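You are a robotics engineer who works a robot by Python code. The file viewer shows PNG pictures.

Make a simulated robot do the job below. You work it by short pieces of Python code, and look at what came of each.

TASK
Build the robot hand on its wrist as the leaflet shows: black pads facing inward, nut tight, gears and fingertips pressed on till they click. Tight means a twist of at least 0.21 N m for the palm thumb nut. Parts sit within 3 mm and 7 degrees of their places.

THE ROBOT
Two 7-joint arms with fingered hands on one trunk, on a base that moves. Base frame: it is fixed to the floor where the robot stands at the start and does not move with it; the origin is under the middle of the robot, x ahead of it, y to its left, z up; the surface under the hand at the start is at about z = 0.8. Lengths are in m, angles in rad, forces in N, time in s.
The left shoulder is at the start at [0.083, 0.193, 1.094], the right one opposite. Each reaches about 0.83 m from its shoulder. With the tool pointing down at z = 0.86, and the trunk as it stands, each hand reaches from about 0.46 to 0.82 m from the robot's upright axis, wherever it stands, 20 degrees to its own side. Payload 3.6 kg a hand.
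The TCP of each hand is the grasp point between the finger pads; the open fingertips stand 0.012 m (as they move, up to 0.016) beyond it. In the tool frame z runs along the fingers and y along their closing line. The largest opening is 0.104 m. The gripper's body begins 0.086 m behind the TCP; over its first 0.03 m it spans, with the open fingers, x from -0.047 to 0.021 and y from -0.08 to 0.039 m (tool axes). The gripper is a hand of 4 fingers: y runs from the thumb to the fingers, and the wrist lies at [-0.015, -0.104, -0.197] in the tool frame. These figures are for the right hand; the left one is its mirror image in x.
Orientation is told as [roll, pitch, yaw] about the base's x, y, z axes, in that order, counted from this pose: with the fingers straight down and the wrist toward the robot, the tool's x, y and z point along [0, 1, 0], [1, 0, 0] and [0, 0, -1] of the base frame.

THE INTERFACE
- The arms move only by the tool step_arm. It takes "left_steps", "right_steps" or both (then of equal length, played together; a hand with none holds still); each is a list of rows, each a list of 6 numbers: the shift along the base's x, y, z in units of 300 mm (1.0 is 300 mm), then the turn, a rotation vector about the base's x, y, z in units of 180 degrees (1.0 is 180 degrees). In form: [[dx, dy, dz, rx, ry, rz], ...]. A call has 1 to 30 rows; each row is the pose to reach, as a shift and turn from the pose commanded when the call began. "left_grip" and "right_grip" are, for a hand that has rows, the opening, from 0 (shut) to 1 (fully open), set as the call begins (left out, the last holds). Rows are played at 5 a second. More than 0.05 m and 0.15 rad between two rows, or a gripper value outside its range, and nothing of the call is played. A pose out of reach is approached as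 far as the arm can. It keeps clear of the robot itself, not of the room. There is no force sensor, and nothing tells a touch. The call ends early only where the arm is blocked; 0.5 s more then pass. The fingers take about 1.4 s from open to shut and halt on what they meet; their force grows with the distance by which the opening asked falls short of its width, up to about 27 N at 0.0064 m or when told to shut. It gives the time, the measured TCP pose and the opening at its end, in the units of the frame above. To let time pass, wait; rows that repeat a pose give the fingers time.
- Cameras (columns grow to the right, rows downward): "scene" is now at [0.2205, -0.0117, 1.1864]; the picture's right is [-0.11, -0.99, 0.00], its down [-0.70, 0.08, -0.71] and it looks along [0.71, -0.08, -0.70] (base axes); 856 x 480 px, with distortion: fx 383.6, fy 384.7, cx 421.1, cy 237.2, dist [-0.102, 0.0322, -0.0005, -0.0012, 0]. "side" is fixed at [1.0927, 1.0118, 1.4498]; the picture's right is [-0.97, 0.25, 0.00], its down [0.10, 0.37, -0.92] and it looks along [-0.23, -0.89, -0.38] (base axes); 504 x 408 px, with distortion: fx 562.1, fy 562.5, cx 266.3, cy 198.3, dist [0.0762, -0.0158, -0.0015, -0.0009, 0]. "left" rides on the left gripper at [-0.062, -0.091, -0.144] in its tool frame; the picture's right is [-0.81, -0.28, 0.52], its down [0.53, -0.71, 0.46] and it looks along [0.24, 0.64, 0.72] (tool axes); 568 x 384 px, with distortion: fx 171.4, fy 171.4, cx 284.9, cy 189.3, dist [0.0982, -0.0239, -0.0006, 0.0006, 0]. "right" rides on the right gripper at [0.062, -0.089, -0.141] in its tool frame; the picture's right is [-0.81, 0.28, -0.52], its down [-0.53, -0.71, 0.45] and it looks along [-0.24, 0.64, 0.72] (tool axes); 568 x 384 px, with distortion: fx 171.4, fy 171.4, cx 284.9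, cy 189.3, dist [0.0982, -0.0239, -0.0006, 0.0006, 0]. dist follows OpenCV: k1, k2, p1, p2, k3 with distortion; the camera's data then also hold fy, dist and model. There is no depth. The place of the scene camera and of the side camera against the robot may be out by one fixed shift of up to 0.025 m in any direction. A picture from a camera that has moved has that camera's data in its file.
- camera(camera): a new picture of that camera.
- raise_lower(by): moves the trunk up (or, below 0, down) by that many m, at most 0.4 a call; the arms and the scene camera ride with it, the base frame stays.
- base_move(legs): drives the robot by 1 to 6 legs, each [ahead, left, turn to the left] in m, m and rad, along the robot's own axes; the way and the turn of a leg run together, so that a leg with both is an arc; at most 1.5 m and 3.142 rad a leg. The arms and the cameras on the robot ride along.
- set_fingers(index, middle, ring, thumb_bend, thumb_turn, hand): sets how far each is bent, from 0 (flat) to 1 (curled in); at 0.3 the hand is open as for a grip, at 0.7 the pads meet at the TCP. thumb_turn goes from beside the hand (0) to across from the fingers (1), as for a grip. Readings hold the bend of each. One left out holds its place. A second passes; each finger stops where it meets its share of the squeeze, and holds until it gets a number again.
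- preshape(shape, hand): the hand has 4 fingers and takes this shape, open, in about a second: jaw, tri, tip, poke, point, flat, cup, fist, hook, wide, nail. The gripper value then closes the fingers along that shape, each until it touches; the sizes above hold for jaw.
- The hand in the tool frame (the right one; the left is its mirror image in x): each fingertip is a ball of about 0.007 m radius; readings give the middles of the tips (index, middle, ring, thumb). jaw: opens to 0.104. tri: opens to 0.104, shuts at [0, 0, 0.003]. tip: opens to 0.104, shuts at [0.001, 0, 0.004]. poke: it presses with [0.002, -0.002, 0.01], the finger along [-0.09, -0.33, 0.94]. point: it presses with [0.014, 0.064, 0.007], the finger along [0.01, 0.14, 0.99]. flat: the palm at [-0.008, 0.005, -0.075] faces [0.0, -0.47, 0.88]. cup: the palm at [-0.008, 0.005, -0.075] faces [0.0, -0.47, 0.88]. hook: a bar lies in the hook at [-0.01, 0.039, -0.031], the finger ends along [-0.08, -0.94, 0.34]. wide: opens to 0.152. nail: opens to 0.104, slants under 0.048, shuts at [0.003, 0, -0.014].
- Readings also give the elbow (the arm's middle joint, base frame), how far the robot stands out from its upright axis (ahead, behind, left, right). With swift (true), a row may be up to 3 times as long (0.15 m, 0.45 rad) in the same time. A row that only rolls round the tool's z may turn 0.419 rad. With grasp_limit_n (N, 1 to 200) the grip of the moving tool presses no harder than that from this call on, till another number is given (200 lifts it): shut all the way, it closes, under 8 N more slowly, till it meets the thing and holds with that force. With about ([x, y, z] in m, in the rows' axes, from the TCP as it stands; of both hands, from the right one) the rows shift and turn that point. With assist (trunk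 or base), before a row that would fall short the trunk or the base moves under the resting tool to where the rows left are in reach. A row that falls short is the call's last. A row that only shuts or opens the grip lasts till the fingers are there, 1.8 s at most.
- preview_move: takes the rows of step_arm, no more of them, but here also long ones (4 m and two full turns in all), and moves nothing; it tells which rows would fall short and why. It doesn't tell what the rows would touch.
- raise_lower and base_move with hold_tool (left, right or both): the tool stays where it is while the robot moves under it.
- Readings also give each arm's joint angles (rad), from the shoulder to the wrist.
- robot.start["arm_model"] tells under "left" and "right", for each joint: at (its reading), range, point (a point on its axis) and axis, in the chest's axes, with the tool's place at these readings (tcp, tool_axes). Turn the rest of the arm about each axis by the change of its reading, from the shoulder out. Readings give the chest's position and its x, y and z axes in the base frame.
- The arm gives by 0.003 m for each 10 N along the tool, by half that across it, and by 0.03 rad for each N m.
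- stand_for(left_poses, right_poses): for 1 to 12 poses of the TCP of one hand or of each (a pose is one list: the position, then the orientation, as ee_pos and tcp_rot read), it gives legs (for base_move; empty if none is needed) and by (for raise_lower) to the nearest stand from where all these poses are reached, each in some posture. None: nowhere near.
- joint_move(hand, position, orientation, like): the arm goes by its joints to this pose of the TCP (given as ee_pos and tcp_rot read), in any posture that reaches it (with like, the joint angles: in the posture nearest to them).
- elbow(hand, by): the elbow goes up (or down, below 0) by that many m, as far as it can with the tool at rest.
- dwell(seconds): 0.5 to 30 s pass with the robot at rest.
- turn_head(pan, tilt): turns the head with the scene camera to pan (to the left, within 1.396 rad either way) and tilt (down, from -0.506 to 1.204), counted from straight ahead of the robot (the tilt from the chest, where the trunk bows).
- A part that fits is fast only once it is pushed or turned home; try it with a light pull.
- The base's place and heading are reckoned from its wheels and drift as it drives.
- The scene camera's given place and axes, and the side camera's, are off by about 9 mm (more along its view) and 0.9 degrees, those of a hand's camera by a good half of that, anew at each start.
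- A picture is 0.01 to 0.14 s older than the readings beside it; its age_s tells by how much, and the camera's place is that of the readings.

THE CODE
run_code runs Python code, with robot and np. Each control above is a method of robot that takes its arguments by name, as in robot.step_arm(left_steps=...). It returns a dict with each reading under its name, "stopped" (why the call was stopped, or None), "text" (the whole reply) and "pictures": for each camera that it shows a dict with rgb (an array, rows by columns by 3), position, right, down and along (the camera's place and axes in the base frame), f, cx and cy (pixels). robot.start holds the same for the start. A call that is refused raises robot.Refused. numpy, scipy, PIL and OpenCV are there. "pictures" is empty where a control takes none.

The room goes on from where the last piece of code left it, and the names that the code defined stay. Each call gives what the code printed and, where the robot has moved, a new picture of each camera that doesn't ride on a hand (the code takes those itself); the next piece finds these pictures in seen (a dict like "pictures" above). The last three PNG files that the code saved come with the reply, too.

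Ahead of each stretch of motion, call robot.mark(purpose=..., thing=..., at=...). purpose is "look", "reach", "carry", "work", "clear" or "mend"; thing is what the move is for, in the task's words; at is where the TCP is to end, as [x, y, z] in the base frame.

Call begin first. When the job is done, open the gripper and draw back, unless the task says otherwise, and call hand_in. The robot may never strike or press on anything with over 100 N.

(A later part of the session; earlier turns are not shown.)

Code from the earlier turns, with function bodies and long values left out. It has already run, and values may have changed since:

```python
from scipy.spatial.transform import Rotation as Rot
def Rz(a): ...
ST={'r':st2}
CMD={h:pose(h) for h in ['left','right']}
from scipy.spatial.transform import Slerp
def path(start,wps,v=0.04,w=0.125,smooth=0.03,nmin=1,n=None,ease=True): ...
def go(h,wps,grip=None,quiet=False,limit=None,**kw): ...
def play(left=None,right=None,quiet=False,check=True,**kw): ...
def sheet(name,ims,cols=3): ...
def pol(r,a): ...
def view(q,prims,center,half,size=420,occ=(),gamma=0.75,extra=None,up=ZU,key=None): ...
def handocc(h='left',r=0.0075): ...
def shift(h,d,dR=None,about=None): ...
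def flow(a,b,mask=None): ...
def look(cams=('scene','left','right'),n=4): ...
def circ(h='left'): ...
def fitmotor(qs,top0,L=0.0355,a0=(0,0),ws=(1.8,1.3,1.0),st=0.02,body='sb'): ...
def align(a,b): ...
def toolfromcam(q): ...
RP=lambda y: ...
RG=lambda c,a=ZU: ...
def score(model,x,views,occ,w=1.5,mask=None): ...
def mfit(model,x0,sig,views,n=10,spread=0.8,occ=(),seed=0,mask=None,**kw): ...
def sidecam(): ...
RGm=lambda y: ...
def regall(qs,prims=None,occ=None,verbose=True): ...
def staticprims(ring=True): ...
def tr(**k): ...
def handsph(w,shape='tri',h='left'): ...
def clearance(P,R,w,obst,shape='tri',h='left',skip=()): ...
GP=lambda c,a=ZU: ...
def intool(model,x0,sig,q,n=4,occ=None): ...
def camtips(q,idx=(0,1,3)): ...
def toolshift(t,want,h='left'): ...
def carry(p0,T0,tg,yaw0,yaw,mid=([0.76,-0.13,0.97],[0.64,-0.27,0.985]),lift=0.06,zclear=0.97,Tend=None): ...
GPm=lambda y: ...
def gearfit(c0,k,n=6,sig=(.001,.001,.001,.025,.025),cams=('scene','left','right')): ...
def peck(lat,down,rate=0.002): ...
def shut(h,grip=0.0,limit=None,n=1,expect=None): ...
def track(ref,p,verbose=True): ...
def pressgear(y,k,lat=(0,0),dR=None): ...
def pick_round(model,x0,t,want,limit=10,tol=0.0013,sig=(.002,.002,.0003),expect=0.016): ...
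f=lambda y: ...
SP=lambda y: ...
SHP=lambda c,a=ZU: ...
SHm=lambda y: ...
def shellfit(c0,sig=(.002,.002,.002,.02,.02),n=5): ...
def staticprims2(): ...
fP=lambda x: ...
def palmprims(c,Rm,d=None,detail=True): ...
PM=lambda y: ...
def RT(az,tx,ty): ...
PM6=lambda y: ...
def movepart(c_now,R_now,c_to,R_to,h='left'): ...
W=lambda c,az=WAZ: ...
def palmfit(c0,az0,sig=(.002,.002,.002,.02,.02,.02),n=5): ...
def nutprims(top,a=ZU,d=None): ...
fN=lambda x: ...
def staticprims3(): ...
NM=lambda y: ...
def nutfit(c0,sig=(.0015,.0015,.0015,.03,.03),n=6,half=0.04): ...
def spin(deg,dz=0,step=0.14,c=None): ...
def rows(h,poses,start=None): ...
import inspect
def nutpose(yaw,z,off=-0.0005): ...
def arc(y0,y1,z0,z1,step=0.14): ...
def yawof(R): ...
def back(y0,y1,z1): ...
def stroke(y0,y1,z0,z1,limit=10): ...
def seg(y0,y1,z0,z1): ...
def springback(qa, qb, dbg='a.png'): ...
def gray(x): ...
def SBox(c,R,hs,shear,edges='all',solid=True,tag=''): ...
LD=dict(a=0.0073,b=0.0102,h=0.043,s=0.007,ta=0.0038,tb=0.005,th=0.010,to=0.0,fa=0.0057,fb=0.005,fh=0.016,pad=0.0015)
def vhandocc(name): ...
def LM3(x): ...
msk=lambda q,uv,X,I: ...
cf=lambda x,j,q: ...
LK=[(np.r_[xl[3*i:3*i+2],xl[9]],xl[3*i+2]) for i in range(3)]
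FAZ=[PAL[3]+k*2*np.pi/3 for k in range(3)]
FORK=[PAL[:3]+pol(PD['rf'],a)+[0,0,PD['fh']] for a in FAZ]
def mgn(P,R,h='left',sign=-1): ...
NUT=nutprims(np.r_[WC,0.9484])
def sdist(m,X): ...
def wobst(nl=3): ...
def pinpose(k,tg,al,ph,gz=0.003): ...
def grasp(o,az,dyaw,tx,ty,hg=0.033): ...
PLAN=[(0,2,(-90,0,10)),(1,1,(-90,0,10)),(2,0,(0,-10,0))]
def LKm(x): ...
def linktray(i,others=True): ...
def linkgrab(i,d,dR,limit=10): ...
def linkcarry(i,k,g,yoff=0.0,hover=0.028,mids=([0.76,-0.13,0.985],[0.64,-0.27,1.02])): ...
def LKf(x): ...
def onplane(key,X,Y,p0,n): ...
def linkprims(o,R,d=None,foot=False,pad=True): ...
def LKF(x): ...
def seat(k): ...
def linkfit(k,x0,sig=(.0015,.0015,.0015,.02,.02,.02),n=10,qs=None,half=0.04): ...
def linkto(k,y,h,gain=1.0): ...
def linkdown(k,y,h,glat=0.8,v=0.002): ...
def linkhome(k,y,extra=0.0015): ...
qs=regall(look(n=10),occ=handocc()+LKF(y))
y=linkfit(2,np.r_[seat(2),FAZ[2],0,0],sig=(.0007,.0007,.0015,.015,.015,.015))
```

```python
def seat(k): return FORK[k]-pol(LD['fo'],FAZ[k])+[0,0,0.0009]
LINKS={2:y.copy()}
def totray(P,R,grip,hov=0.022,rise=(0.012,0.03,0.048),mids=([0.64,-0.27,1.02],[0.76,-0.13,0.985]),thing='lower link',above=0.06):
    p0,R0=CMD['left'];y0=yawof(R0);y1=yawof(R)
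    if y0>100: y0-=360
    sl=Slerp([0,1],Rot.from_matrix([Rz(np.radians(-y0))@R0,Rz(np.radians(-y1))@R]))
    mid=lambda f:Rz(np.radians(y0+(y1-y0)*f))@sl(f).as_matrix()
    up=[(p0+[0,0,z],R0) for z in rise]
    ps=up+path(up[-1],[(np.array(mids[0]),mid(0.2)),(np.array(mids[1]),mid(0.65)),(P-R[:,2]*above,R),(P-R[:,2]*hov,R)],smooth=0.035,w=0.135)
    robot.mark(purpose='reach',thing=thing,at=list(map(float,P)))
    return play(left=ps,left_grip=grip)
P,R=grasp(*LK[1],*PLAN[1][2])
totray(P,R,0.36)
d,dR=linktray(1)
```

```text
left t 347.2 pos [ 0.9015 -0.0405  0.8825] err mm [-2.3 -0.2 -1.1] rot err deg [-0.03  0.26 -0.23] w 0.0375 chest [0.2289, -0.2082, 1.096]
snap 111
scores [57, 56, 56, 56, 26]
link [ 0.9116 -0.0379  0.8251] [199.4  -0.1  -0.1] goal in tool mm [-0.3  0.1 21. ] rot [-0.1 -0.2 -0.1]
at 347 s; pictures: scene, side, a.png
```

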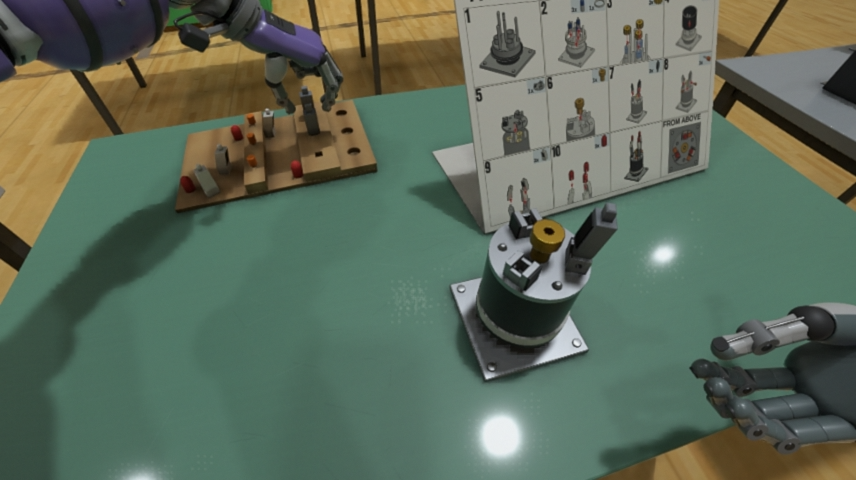

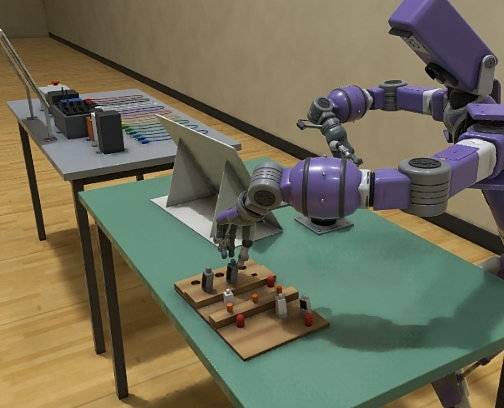

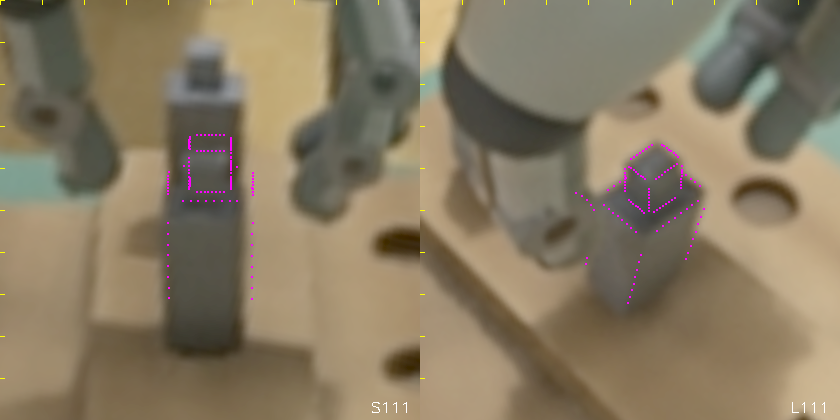

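```python
linkgrab(1,d+CMD['left'][1]@[0,-0.001,0],dR)
f=np.array(ST['r']['left_fingertips']);yoff=((f[0,1]+f[1,1])/2+f[3,1])/2;print('yoff',yoff)
assert 0.012<ST['r']['left_grip_width']<0.022
def linkcarry(i,k,g,yoff=0.0,hover=0.026,mids=([0.76,-0.13,0.985],[0.64,-0.27,1.03])):
    p0,R0=CMD['left'];P2,R2=grasp(seat(k)+[0,0,hover],FAZ[k],*g);P2=P2-R2[:,1]*yoff
    y0=yawof(R0);y1=yawof(R2)
    if y1>100: y1-=360
    mid=lambda f:Rz(np.radians((y1-y0)*f))@R0
    ps=path((p0,R0),[(p0+[0,0,0.022],R0)],v=0.0075,ease=False)
    ps+=path(ps[-1],[(p0+[0,0,0.095],R0),(mids[0],mid(0.35)),(mids[1],mid(0.8)),(P2+[0,0,0.025],R2),(P2,R2)],smooth=0.035,w=0.135)
    robot.mark(purpose='carry',thing='lower link',at=list(map(float,P2-[0,0,hover])))
    return ps
ps=linkcarry(1,1,PLAN[1][2],yoff,mids=([0.76,-0.13,0.995],[0.62,-0.25,1.03]));print(np.round([p for p,R in ps],3))
play(left=ps)
W1=staticprims3()+NUT+linkprims(LINKS[2][:3],RT(*LINKS[2][3:]))
y=linkfit(1,np.r_[seat(1)+[0,0,0.027],FAZ[1],0,0],sig=(.0025,.0025,.0015,.03,.03,.03),n=20)
```

```text
left t 348.5 pos [ 0.9044 -0.0383  0.8616] err mm [-2.1 -0.  -1.3] rot err deg [0.08 0.29 0.01] w 0.0375 chest [0.2287, -0.2082, 1.096]
snap 112
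scores [29, 29, 29, 28, 28]
link [ 0.9135 -0.0376  0.8252] [199.   -0.1  -0. ] goal in tool mm [1.4 2.2 2.1] rot [ 0.  -0.1 -0.7]
left t 349.1 pos [ 0.9071 -0.04    0.8627] err mm [-1.8 -0.2 -0.2] rot err deg [0.08 0.29 0.01] w 0.0375 chest [0.2288, -0.2081, 1.096]
left t 350.6 pos [ 0.9071 -0.04    0.8627] err mm [-1.8 -0.2 -0.2] rot err deg [0.08 0.29 0.01] w 0.016 chest [0.2288, -0.2081, 1.096]
[[-0.0089, 0.0145, 0.0043], [0.009, 0.0134, 0.0038], [0.0252, -0.0075, -0.0574], [-0.0001, -0.0157, 0.0036]]
yoff -0.000874999999999999
[[ 0.909 -0.04   0.87 ]
 [ 0.909 -0.04   0.878]
 [ 0.909 -0.04   0.885]
 [ 0.909 -0.04   0.904]
 [ 0.907 -0.041  0.94 ]
 [ 0.889 -0.052  0.962]
 [ 0.857 -0.071  0.971]
 [ 0.825 -0.091  0.979]
 [ 0.792 -0.11   0.987]
 [ 0.761 -0.131  0.995]
 [ 0.731 -0.155  1.002]
 [ 0.702 -0.179  1.009]
 [ 0.674 -0.204  1.017]
 [ 0.645 -0.229  1.024]
 [ 0.617 -0.254  1.028]
 [ 0.589 -0.282  1.025]
 [ 0.567 -0.304  1.013]
 [ 0.567 -0.305  0.997]]
left t 354.6 pos [ 0.565  -0.3041  0.9965] err mm [-1.6  0.5 -0.3] rot err deg [ 0.02  0.18 -0.06] w 0.0139 chest [0.2291, -0.2081, 1.0908]
snap 113
S113 reg shift [-0.01 -0.13] ; L113 reg shift [ 0.12 -0.89] [ 0.9  0.4 -0. ]; R113 reg shift [ 0.67 -0.57] ; 
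scores [246, 246, 245, 245, 243, 243, 238, 233, 220, 220, 215, 214, 202, 193, 175, 156, 140, 137, 127, 123]
foot bottom (rad,tan,z over cheeks) mm [ 0.2  0.7 10.9] yaw 1.8 lean [-0.1  0.6]
at 355 s; pictures: scene, side, a.png
```

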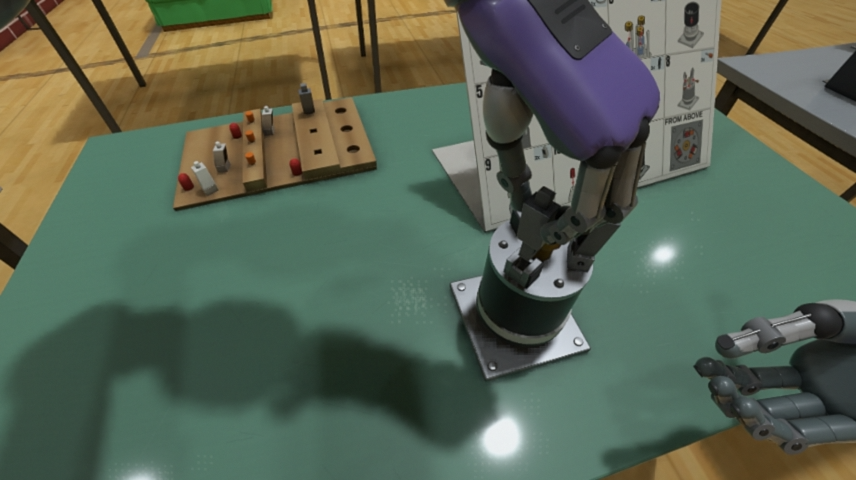

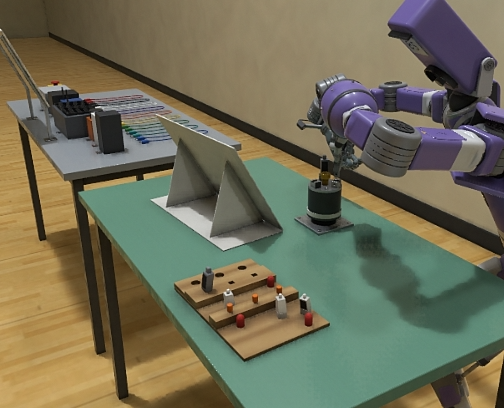

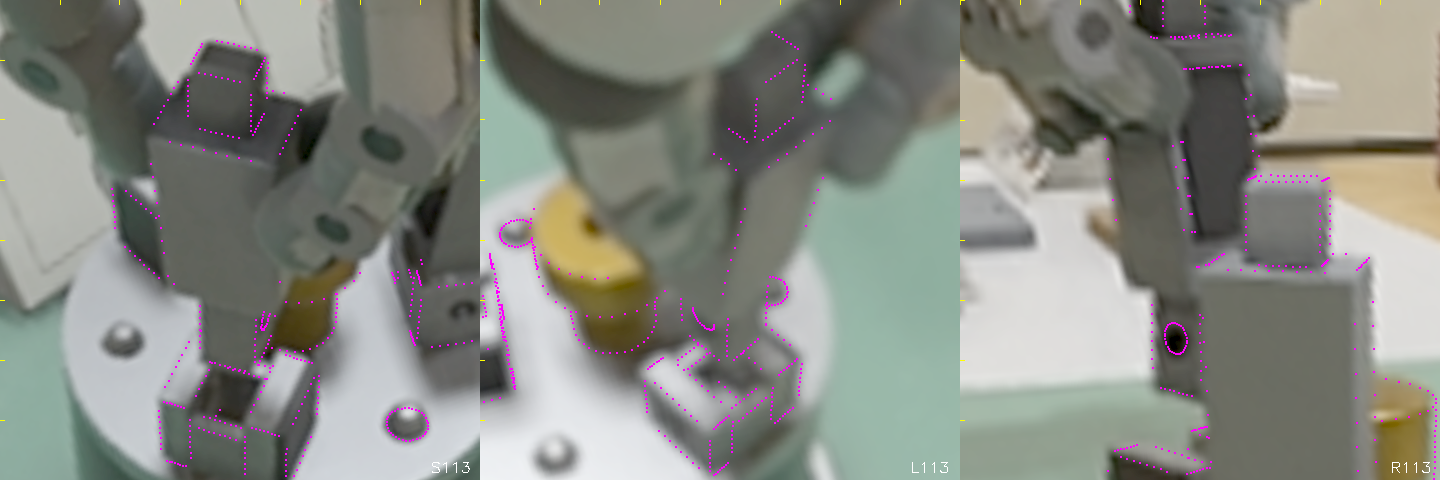

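```python
tg,x=linkto(1,y,0.0015,0.8)
go('left',[tg],v=0.005,w=0.03)
y=linkfit(1,x)
```

```text
left t 355.3 pos [ 0.5675 -0.3038  0.9887] err mm [-0.1 -0.   1.4] rot err deg [ 0.1  -0.12  0.08] w 0.0139 chest [0.2291, -0.2085, 1.0908]
snap 114
S114 reg shift [-0.24 -0.15] ; L114 reg shift [ 0.31 -0.37] [ 0.2 -0.   0.3]; R114 reg shift [ 0.07 -0.3 ] ; 
scores [226, 226, 225, 224, 224, 221, 220, 209, 208, 151]
foot bottom (rad,tan,z over cheeks) mm [ 0.4 -0.5  2.2] yaw 0.4 lean [-0.6  0.7]
at 355 s; pictures: scene, side, a.png
```

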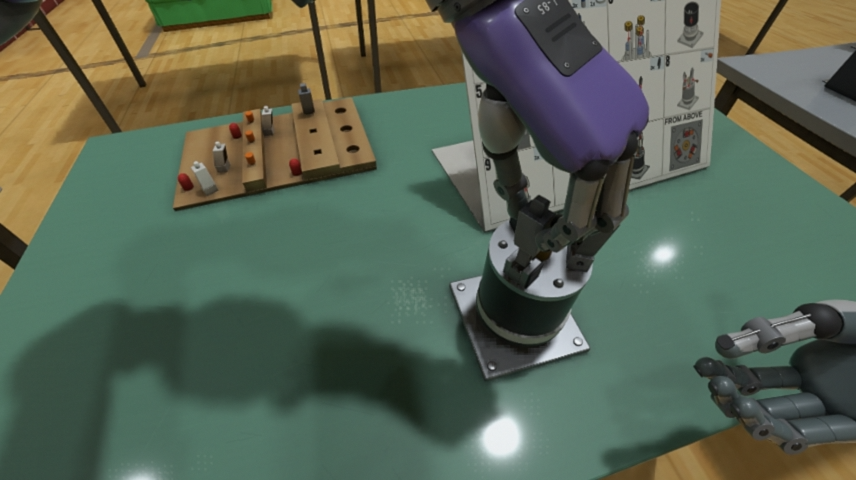

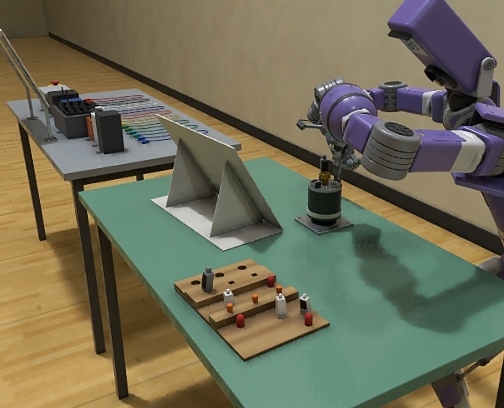

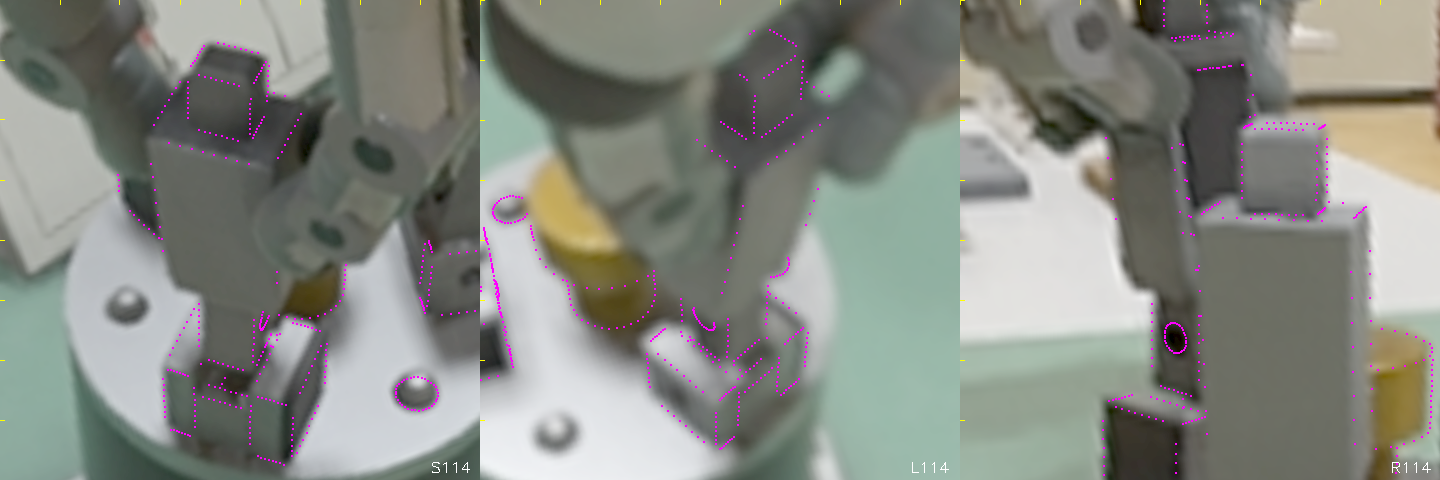

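```python
def footz(k,y): return (y[:3]+RT(*y[3:])@[LD['fo'],0,-LD['fh']]-FORK[k])[2]
y=linkdown(1,y,-0.003)
if footz(1,y)<-0.0012:
    y=linkdown(1,y,-0.008)
```

```text
left t 356.2 pos [ 0.5661 -0.3043  0.9821] err mm [-1.5 -0.1 -0.1] rot err deg [ 0.1  -0.12  0.08] w 0.0139 chest [0.229, -0.2084, 1.0908]
snap 115
S115 reg shift [-0.31 -0.02] ; L115 reg shift [ 1.28 -0.84] [ 1.1 -0.5  1.2]; R115 reg shift [ 0.22 -0.43] ; 
scores [235, 235, 234, 234, 228, 228, 227, 227, 171, 107]
foot bottom (rad,tan,z over cheeks) mm [-0.2 -0.4 -3. ] yaw -0.0 lean [-0.5 -0.1]
left t 357.1 pos [ 0.5667 -0.3049  0.9783] err mm [-0.5 -0.5  1.2] rot err deg [ 0.1  -0.12  0.08] w 0.0139 chest [0.229, -0.2084, 1.0908]
snap 116
S116 reg shift [-0.18 -0.16] ; L116 reg shift [-0.02 -0.8 ] [0.5 0.7 0.4]; R116 reg shift [ 0.24 -0.43] ; 
scores [197, 197, 196, 195, 193, 193, 184, 160, 126, 118]
foot bottom (rad,tan,z over cheeks) mm [-0.5 -0.1 -8.3] yaw -0.4 lean [0.2 0.3]
at 357 s; pictures: scene, side, a.png
```

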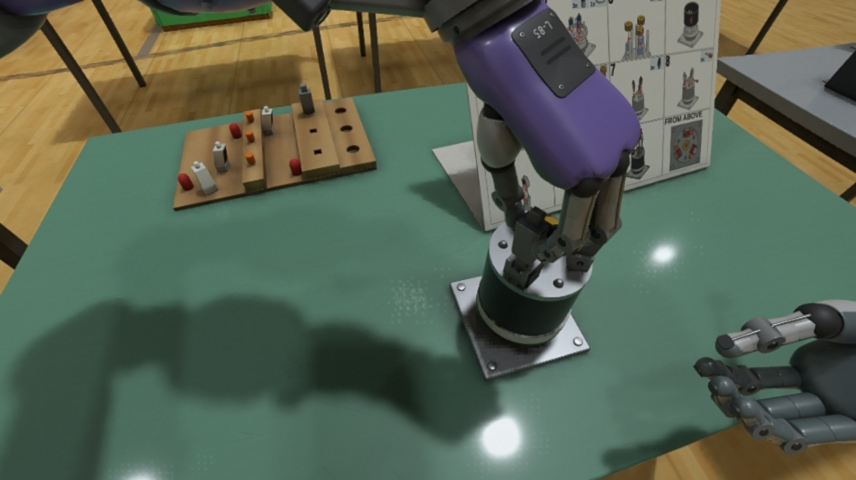

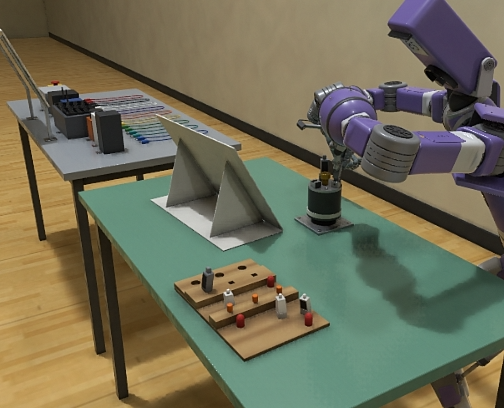

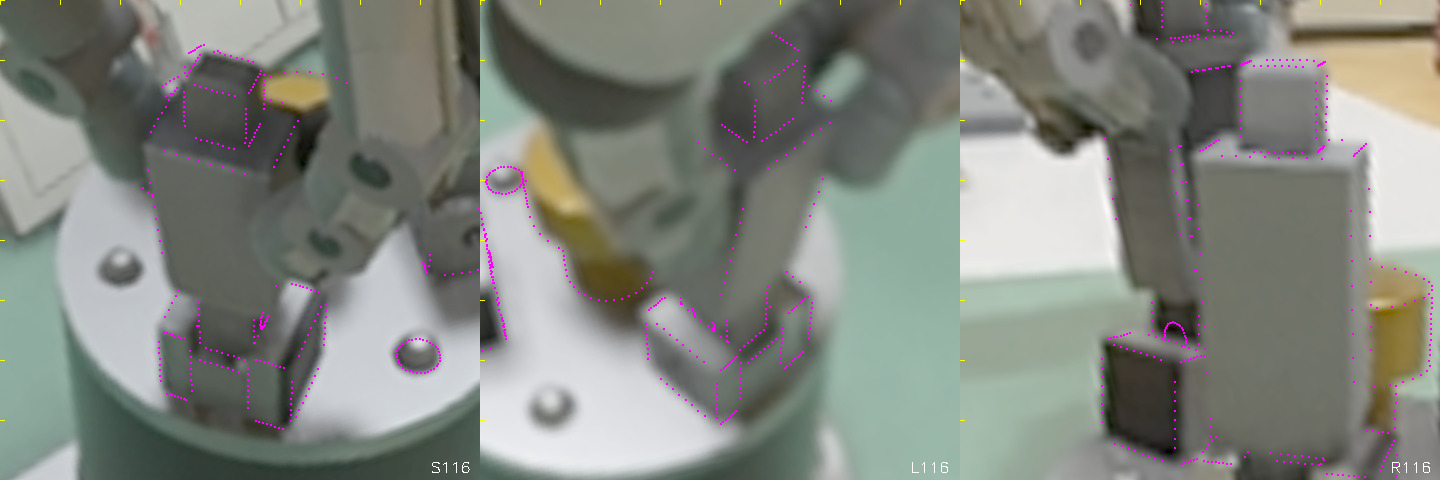

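```python
y=linkhome(1,y,0.001)
assert footz(1,y)<-0.0152
robot.mark(purpose='clear',thing='lower link',at=list(map(float,CMD['left'][0]+[0,0,0.04])))
shut('left',0.33)
y=linkfit(1,np.r_[seat(1),FAZ[1],0,0],sig=(.0007,.0007,.0015,.015,.015,.015));LINKS[1]=y.copy()
```

```text
left t 358.1 pos [ 0.5663 -0.3048  0.9686] err mm [-0.9 -0.7  0.4] rot err deg [ 0.1  -0.12  0.08] w 0.0147 chest [0.2289, -0.2082, 1.0908]
snap 117
S117 reg shift [-0.2 -0. ] ; L117 reg shift [ 0.31 -1.3 ] [1.3 1.3 1.2]; R117 reg shift [ 0.39 -0.49] ; 
scores [186, 186, 186, 186, 185, 185, 185, 184, 184, 183]
foot bottom (rad,tan,z over cheeks) mm [  0.1   0.4 -15.5] yaw 0.4 lean [ 0.5 -0.4]
left t 359.4 pos [ 0.5672 -0.3039  0.9683] err mm [0.  0.2 0.1] rot err deg [ 0.1  -0.12  0.08] w 0.0321 chest [0.229, -0.2084, 1.0908]
[[-0.0084, 0.0241, 0.0034], [0.0079, 0.0242, 0.0034], [0.0252, -0.0068, -0.0573], [0.0002, -0.0253, 0.0033]]
snap 118
S118 reg shift [-0.18 -0.09] ; L118 reg shift [ 0.85 -0.16] [0.4 0.4 1.6]; R118 reg shift [ 0.37 -0.42] ; 
scores [193, 192, 192, 192, 189, 188, 188, 185, 184, 184]
foot bottom (rad,tan,z over cheeks) mm [  0.   -0.  -15.7] yaw 0.8 lean [-0.1 -0.2]
at 359 s; pictures: scene, side, a.png
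```

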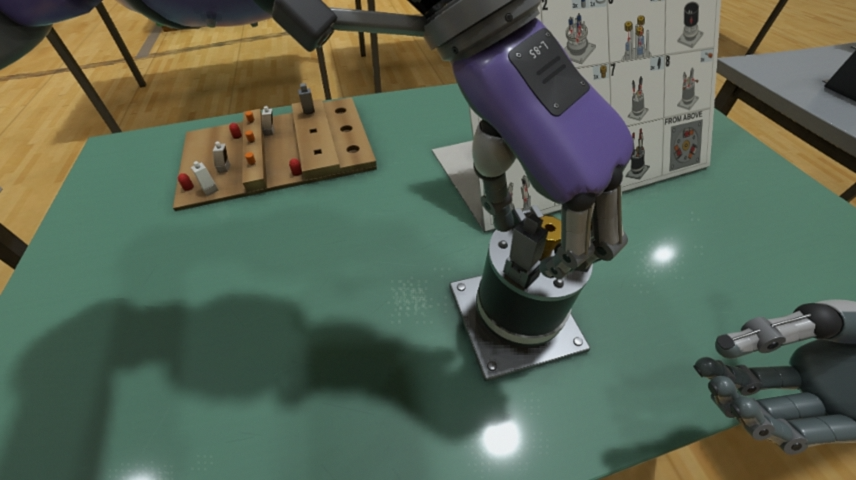

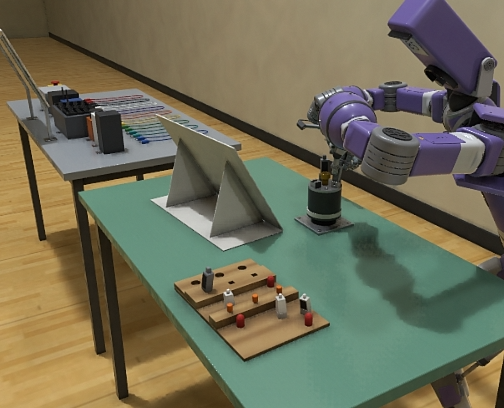

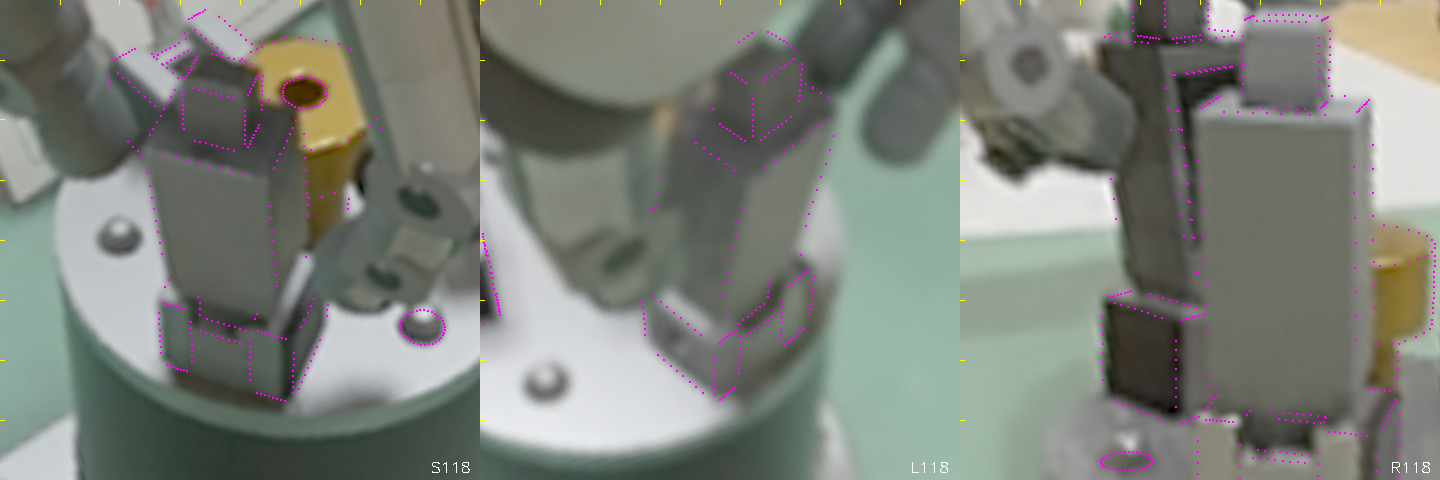

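```python
W1=staticprims3()+NUT+sum([linkprims(v[:3],RT(*v[3:])) for v in LINKS.values()],[])
P,R=grasp(*LK[2],*PLAN[2][2])
totray(P,R,0.32,mids=([0.62,-0.25,1.03],[0.78,-0.12,0.995]))
d,dR=linktray(2)
```

```text
left t 364.9 pos [ 0.9578 -0.0203  0.8842] err mm [-3.1 -0.3  0.6] rot err deg [-0.03 -0.1   0.1 ] w 0.0323 chest [0.229, -0.2084, 1.0956]
snap 119
scores [88, 88, 88, 87, 34]
link [ 0.9725 -0.0156  0.8255] [200.1  -0.1   0.1] goal in tool mm [ 0.2  4.4 25.1] rot [-0.   0.2  0.9]
at 365 s; pictures: scene, side, a.png
```

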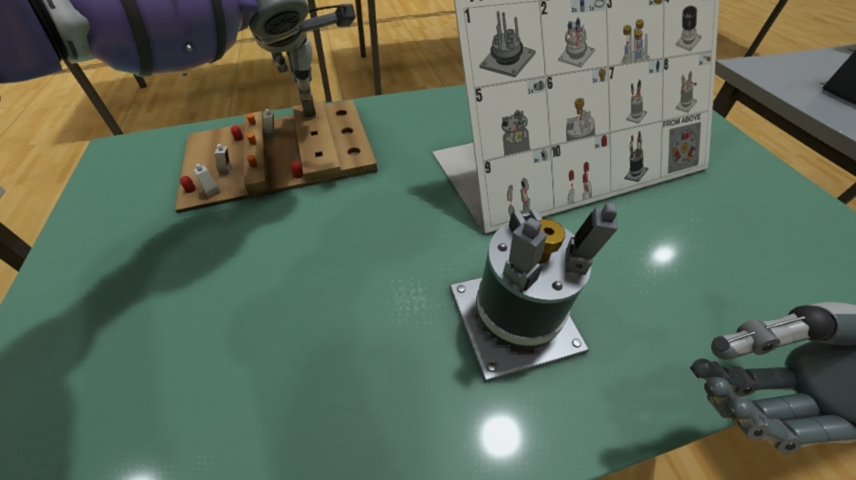

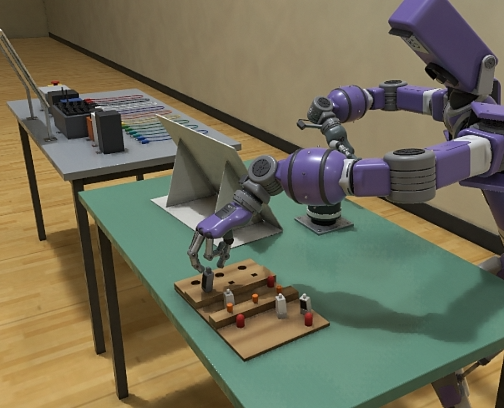

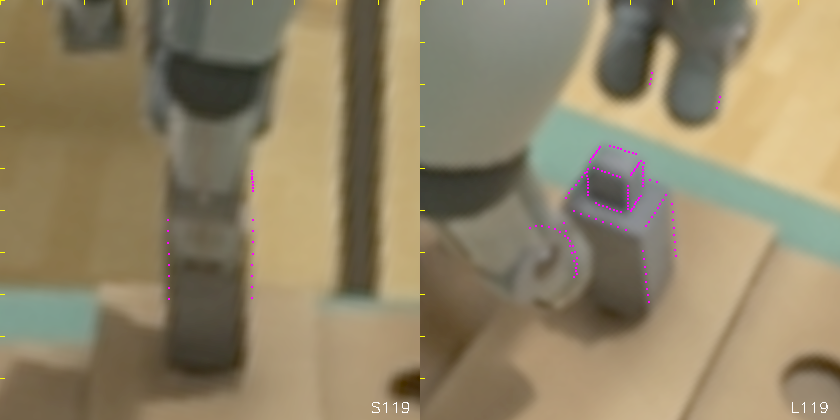

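```python
linkgrab(2,d+CMD['left'][1]@[0,-0.001,-0.001],dR)
f=np.array(ST['r']['left_fingertips']);yoff=((f[0,1]+f[1,1])/2+f[3,1])/2;print('yoff',yoff)
assert 0.009<ST['r']['left_grip_width']<0.02
ps=linkcarry(2,0,PLAN[2][2],yoff,mids=([0.80,-0.12,0.995],[0.675,-0.25,1.035]));print(len(ps),np.round([p for p,R in ps][-8:],3))
WO=wobst();print(min(clearance(p,R_,0.016,WO,skip=['link0'])[0] for p,R_ in ps))
play(left=ps)
y=linkfit(0,np.r_[seat(0)+[0,0,0.027],FAZ[0],0,0],sig=(.0025,.0025,.0015,.03,.03,.03),n=20)
```

```text
left t 365.9 pos [ 0.9656 -0.0178  0.8603] err mm [-2.4 -0.4 -0.2] rot err deg [ 0.02 -0.01 -0.1 ] w 0.0323 chest [0.2292, -0.2084, 1.0953]
snap 120
scores [71, 71, 70, 69, 16]
link [ 0.9711 -0.0168  0.8252] [198.7  -0.1   0. ] goal in tool mm [-0.5 -0.3 -1. ] rot [-0.   0.1 -1.4]
left t 367.2 pos [ 0.9655 -0.0176  0.8603] err mm [-2.5 -0.2 -0.2] rot err deg [-0.06 -0.28 -0.07] w 0.011 chest [0.2292, -0.2084, 1.0953]
[[-0.0088, 0.0118, 0.0044], [0.0087, 0.0132, 0.0037], [0.025, -0.0064, -0.056], [0.0006, -0.0159, 0.0031]]
yoff -0.0017000000000000001
31 [[ 0.686 -0.239  1.031]
 [ 0.675 -0.252  1.032]
 [ 0.665 -0.265  1.031]
 [ 0.655 -0.279  1.03 ]
 [ 0.645 -0.295  1.027]
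 [ 0.633 -0.313  1.021]
 [ 0.628 -0.319  1.012]
 [ 0.628 -0.32   0.997]]
0.03173284423037398
left t 374.3 pos [ 0.6272 -0.3216  0.9965] err mm [-0.7 -2.  -0.6] rot err deg [-0.09  0.3  -0.2 ] w 0.011 chest [0.2286, -0.2084, 1.0926]
snap 121
S121 reg shift [-0.19  0.04] ; L121 reg shift [ 0.08 -0.81] [1.5 1.  1.2]; R121 reg shift [ 0.42 -0.52] ; 
scores [280, 279, 279, 279, 279, 254, 216, 205, 194, 193, 187, 186, 183, 183, 164, 154, 151, 146, 130, 116]
foot bottom (rad,tan,z over cheeks) mm [-1.3 -1.4 12.1] yaw 0.3 lean [0.1 0.9]
at 374 s; pictures: scene, side, a.png
```

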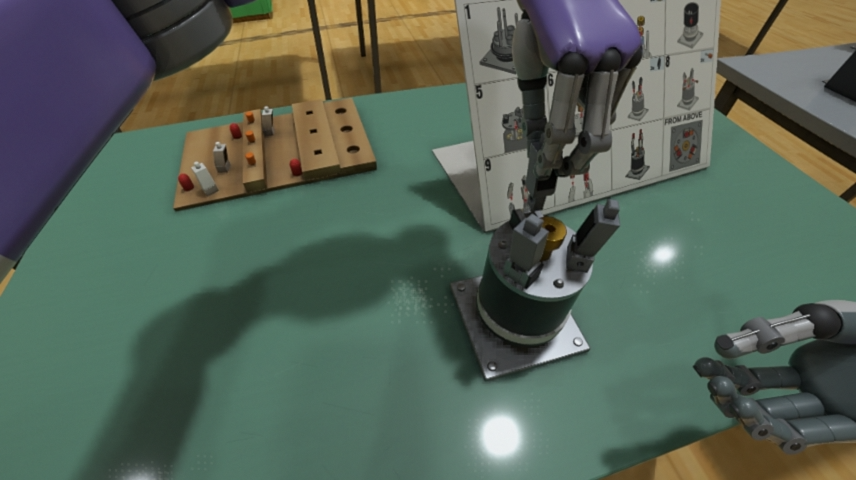

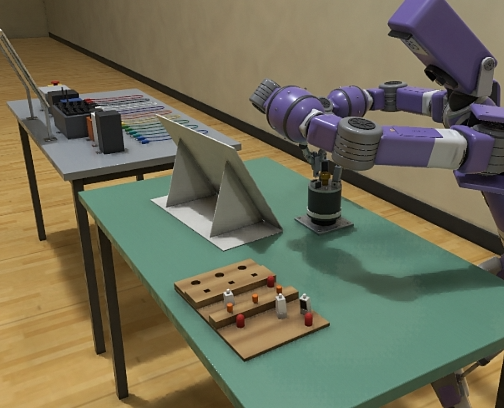

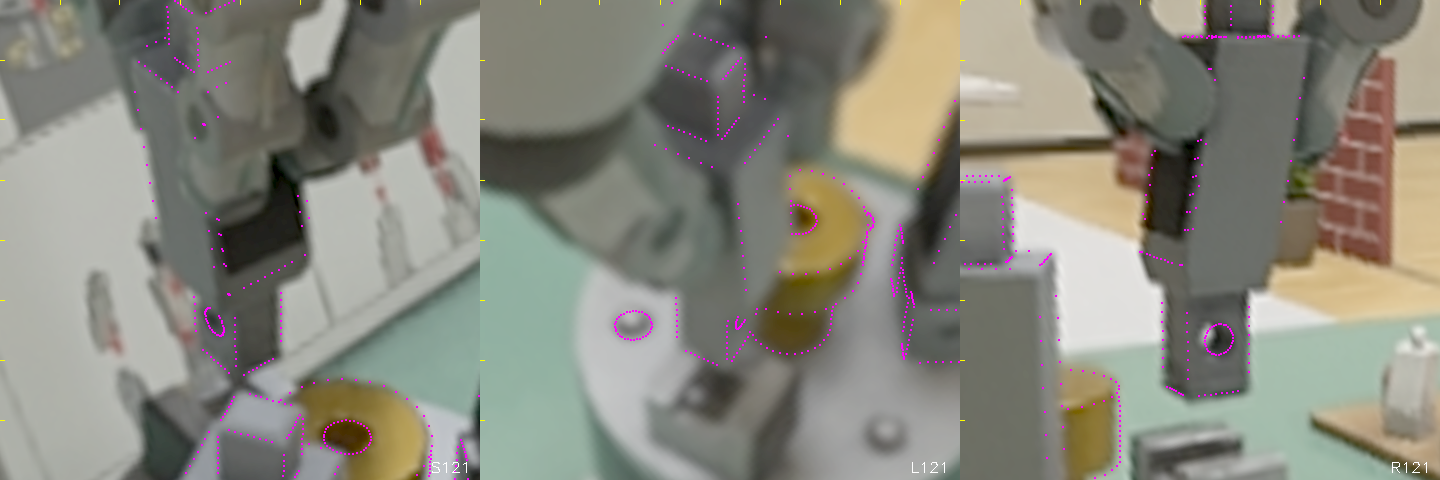

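```python
exec(inspect.getsource(linkfit).replace("W1[-20:]","[m for m in W1 if m['tag'] in ('cheek%d'%k,'wall%d'%k)]"))
tg,x=linkto(0,y,0.0015,0.8)
go('left',[tg],v=0.005,w=0.03)
y=linkfit(0,x)
```

```text
left t 375.4 pos [ 0.6281 -0.3206  0.9867] err mm [-0.8 -2.   0.2] rot err deg [ 0.11 -0.    0.19] w 0.011 chest [0.2285, -0.2086, 1.0926]
snap 122
S122 reg shift [-0.29 -0.11] ; L122 reg shift [ 1.15 -0.59] [1.9 0.  2.2]; R122 reg shift [ 0.33 -0.48] ; 
scores [288, 288, 287, 287, 287, 256, 255, 254, 216, 165]
foot bottom (rad,tan,z over cheeks) mm [0.5 0.1 2.6] yaw 0.6 lean [-0.3  0. ]
at 375 s; pictures: scene, side, a.png
```

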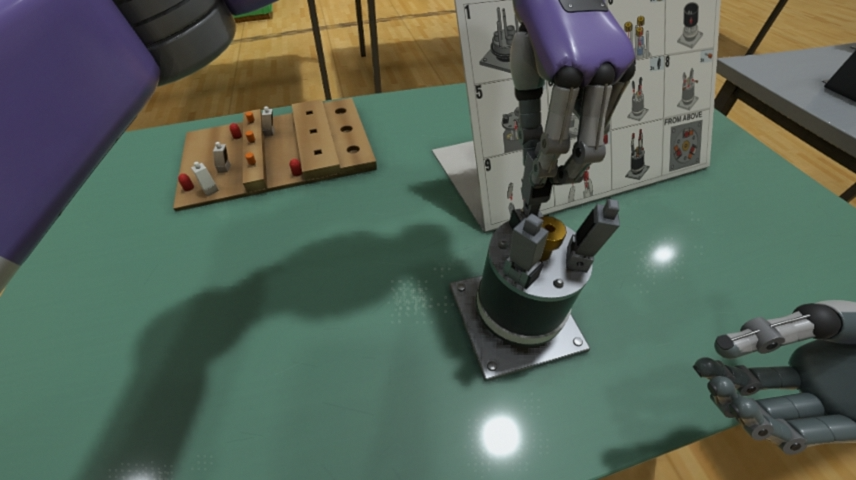

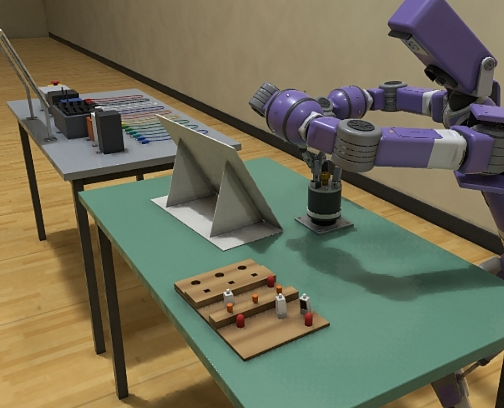

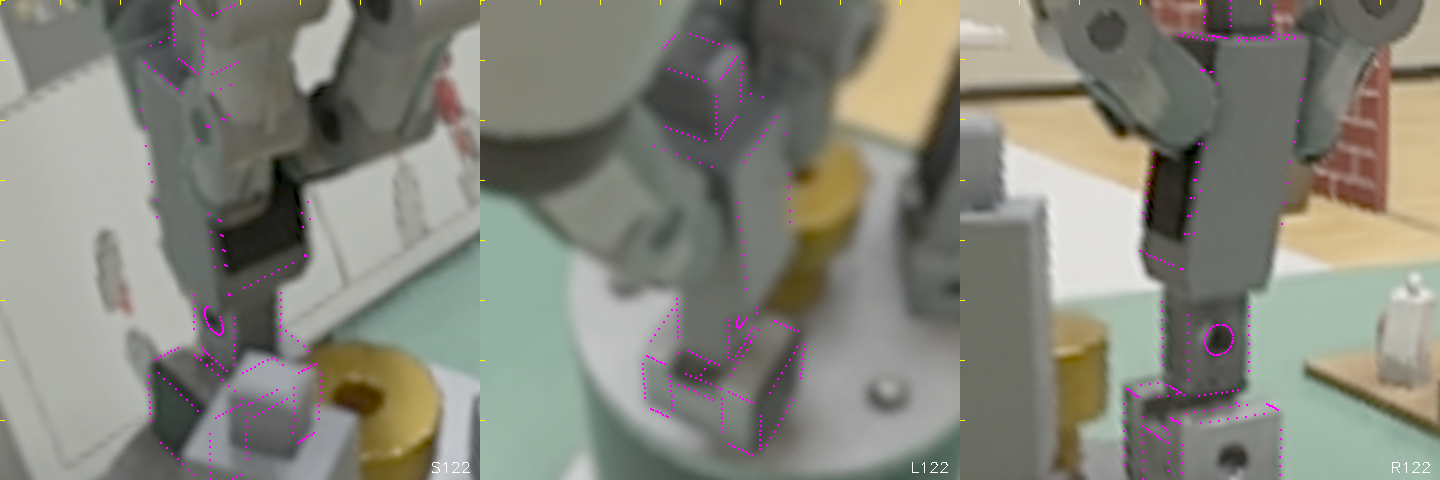

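```python
y=linkdown(0,y,-0.003,0.6)
if footz(0,y)<-0.0012:
    y=linkdown(0,y,-0.008)
```

```text
left t 376.6 pos [ 0.6277 -0.3197  0.9806] err mm [-0.9 -1.  -0.3] rot err deg [ 0.11 -0.    0.19] w 0.011 chest [0.2287, -0.2078, 1.0952]
snap 123
S123 reg shift [-0.06 -0.58] ; L123 reg shift [ 0.4  -0.71] [2.1 0.9 1.8]; R123 reg shift [ 0.29 -0.39] ; 
scores [234, 233, 233, 232, 231, 231, 195, 190, 161, 152]
foot bottom (rad,tan,z over cheeks) mm [ 0.3 -0.4 -4. ] yaw -0.4 lean [-0.1  0.3]
left t 377.7 pos [ 0.6277 -0.3196  0.9768] err mm [-0.6 -1.1 -0. ] rot err deg [ 0.11 -0.    0.19] w 0.011 chest [0.2287, -0.2078, 1.0952]
snap 124
S124 reg shift [-0.11 -0.57] ; L124 reg shift [ 1.38 -1.44] [ 2.4 -0.9  0.9]; R124 reg shift [ 0.21 -0.4 ] ; 
scores [207, 206, 206, 206, 205, 205, 204, 182, 143, 135]
foot bottom (rad,tan,z over cheeks) mm [ 0.4  0.1 -7.7] yaw -0.4 lean [-0.3 -0.1]
at 378 s; pictures: scene, side, a.png
```

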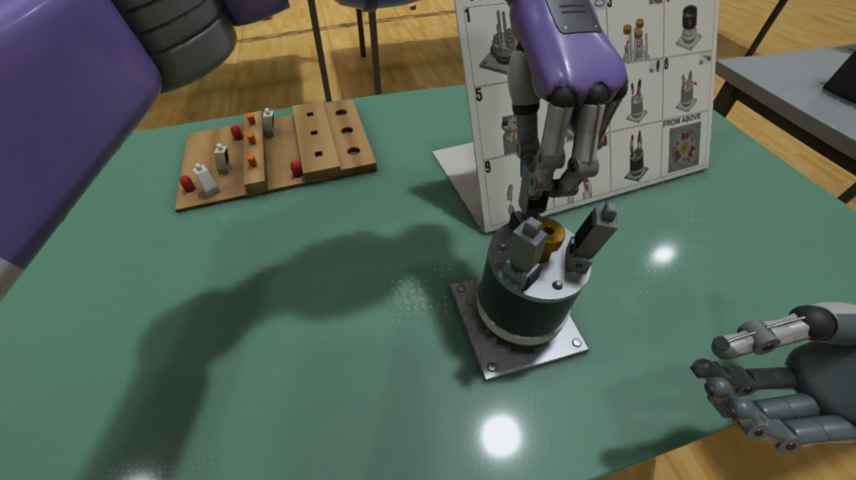

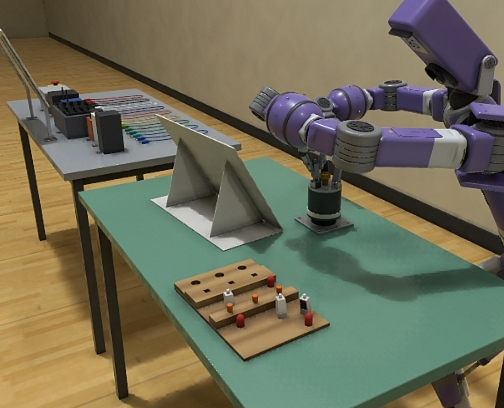

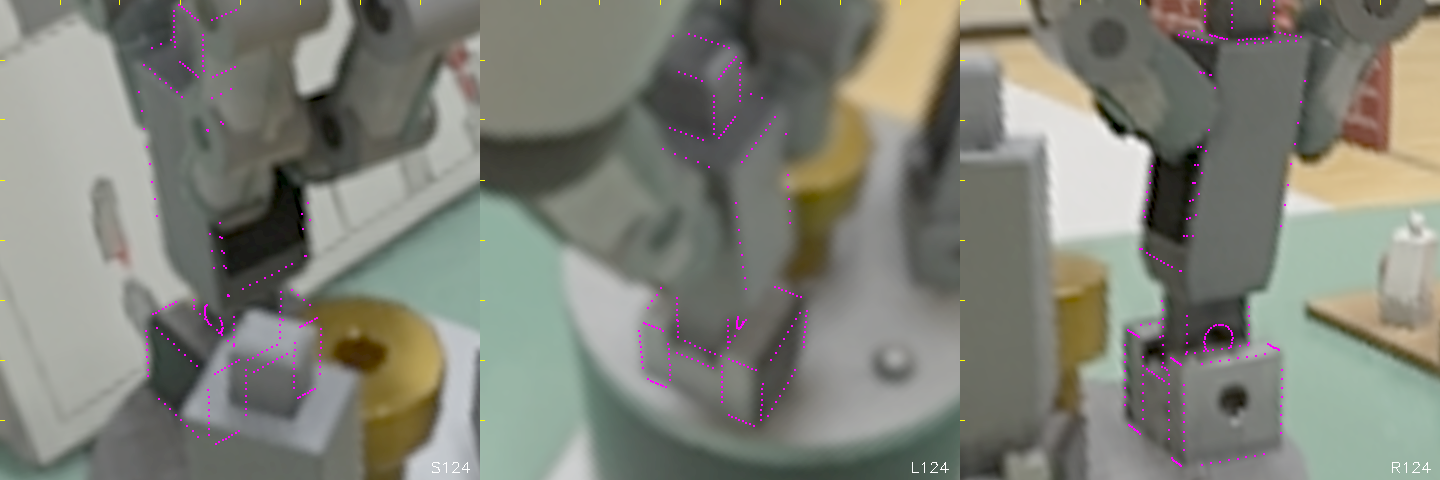

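```python
y=linkhome(0,y,0.001)
assert footz(0,y)<-0.0148
robot.mark(purpose='clear',thing='lower link',at=list(map(float,CMD['left'][0]+[0,0,0.04])))
shut('left',0.28)
qs=regall(look(n=10),occ=handocc()+LKF(y))
y=linkfit(0,np.r_[seat(0),FAZ[0],0,0],sig=(.0007,.0007,.0015,.015,.015,.015),qs=qs);LINKS[0]=y.copy()
sheet('b.png',[view(qs[2],None,FORK[k]+[0,0,-0.003],0.02,size=520,gamma=0.6,key='f%d'%k) for k in range(3)])
```

```text
left t 378.7 pos [ 0.6271 -0.3196  0.9677] err mm [-1.1 -1.1  0.5] rot err deg [ 0.11 -0.    0.19] w 0.0111 chest [0.2287, -0.2078, 1.0953]
snap 125
S125 reg shift [-0.16 -0.51] ; L125 reg shift [ 1.43 -0.68] [ 2.1 -0.6  1.9]; R125 reg shift [ 0.28 -0.46] ; 
scores [170, 170, 168, 168, 168, 167, 167, 167, 163, 163]
foot bottom (rad,tan,z over cheeks) mm [  0.5   1.6 -16.1] yaw -1.3 lean [-0.9 -1.2]
left t 380.2 pos [ 0.6275 -0.3198  0.9671] err mm [-0.7 -1.3 -0.1] rot err deg [ 0.11 -0.    0.19] w 0.0274 chest [0.2287, -0.2078, 1.0952]
[[-0.008, 0.0216, 0.0045], [0.0088, 0.0217, 0.0038], [0.0251, -0.0064, -0.0564], [-0.0004, -0.0233, 0.0036]]
snap 126
S126 reg shift [-0.13 -0.58] ; L126 reg shift [ 0.84 -0.84] [ 2.  -0.1  1. ]; R126 reg shift [ 0.23 -0.39] ; 
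scores [201, 199, 199, 198, 196, 194, 192, 189, 188, 188]
foot bottom (rad,tan,z over cheeks) mm [ -0.7  -0.  -16. ] yaw 0.1 lean [0.6 0.1]
at 380 s; pictures: scene, side, a.png, b.png
```

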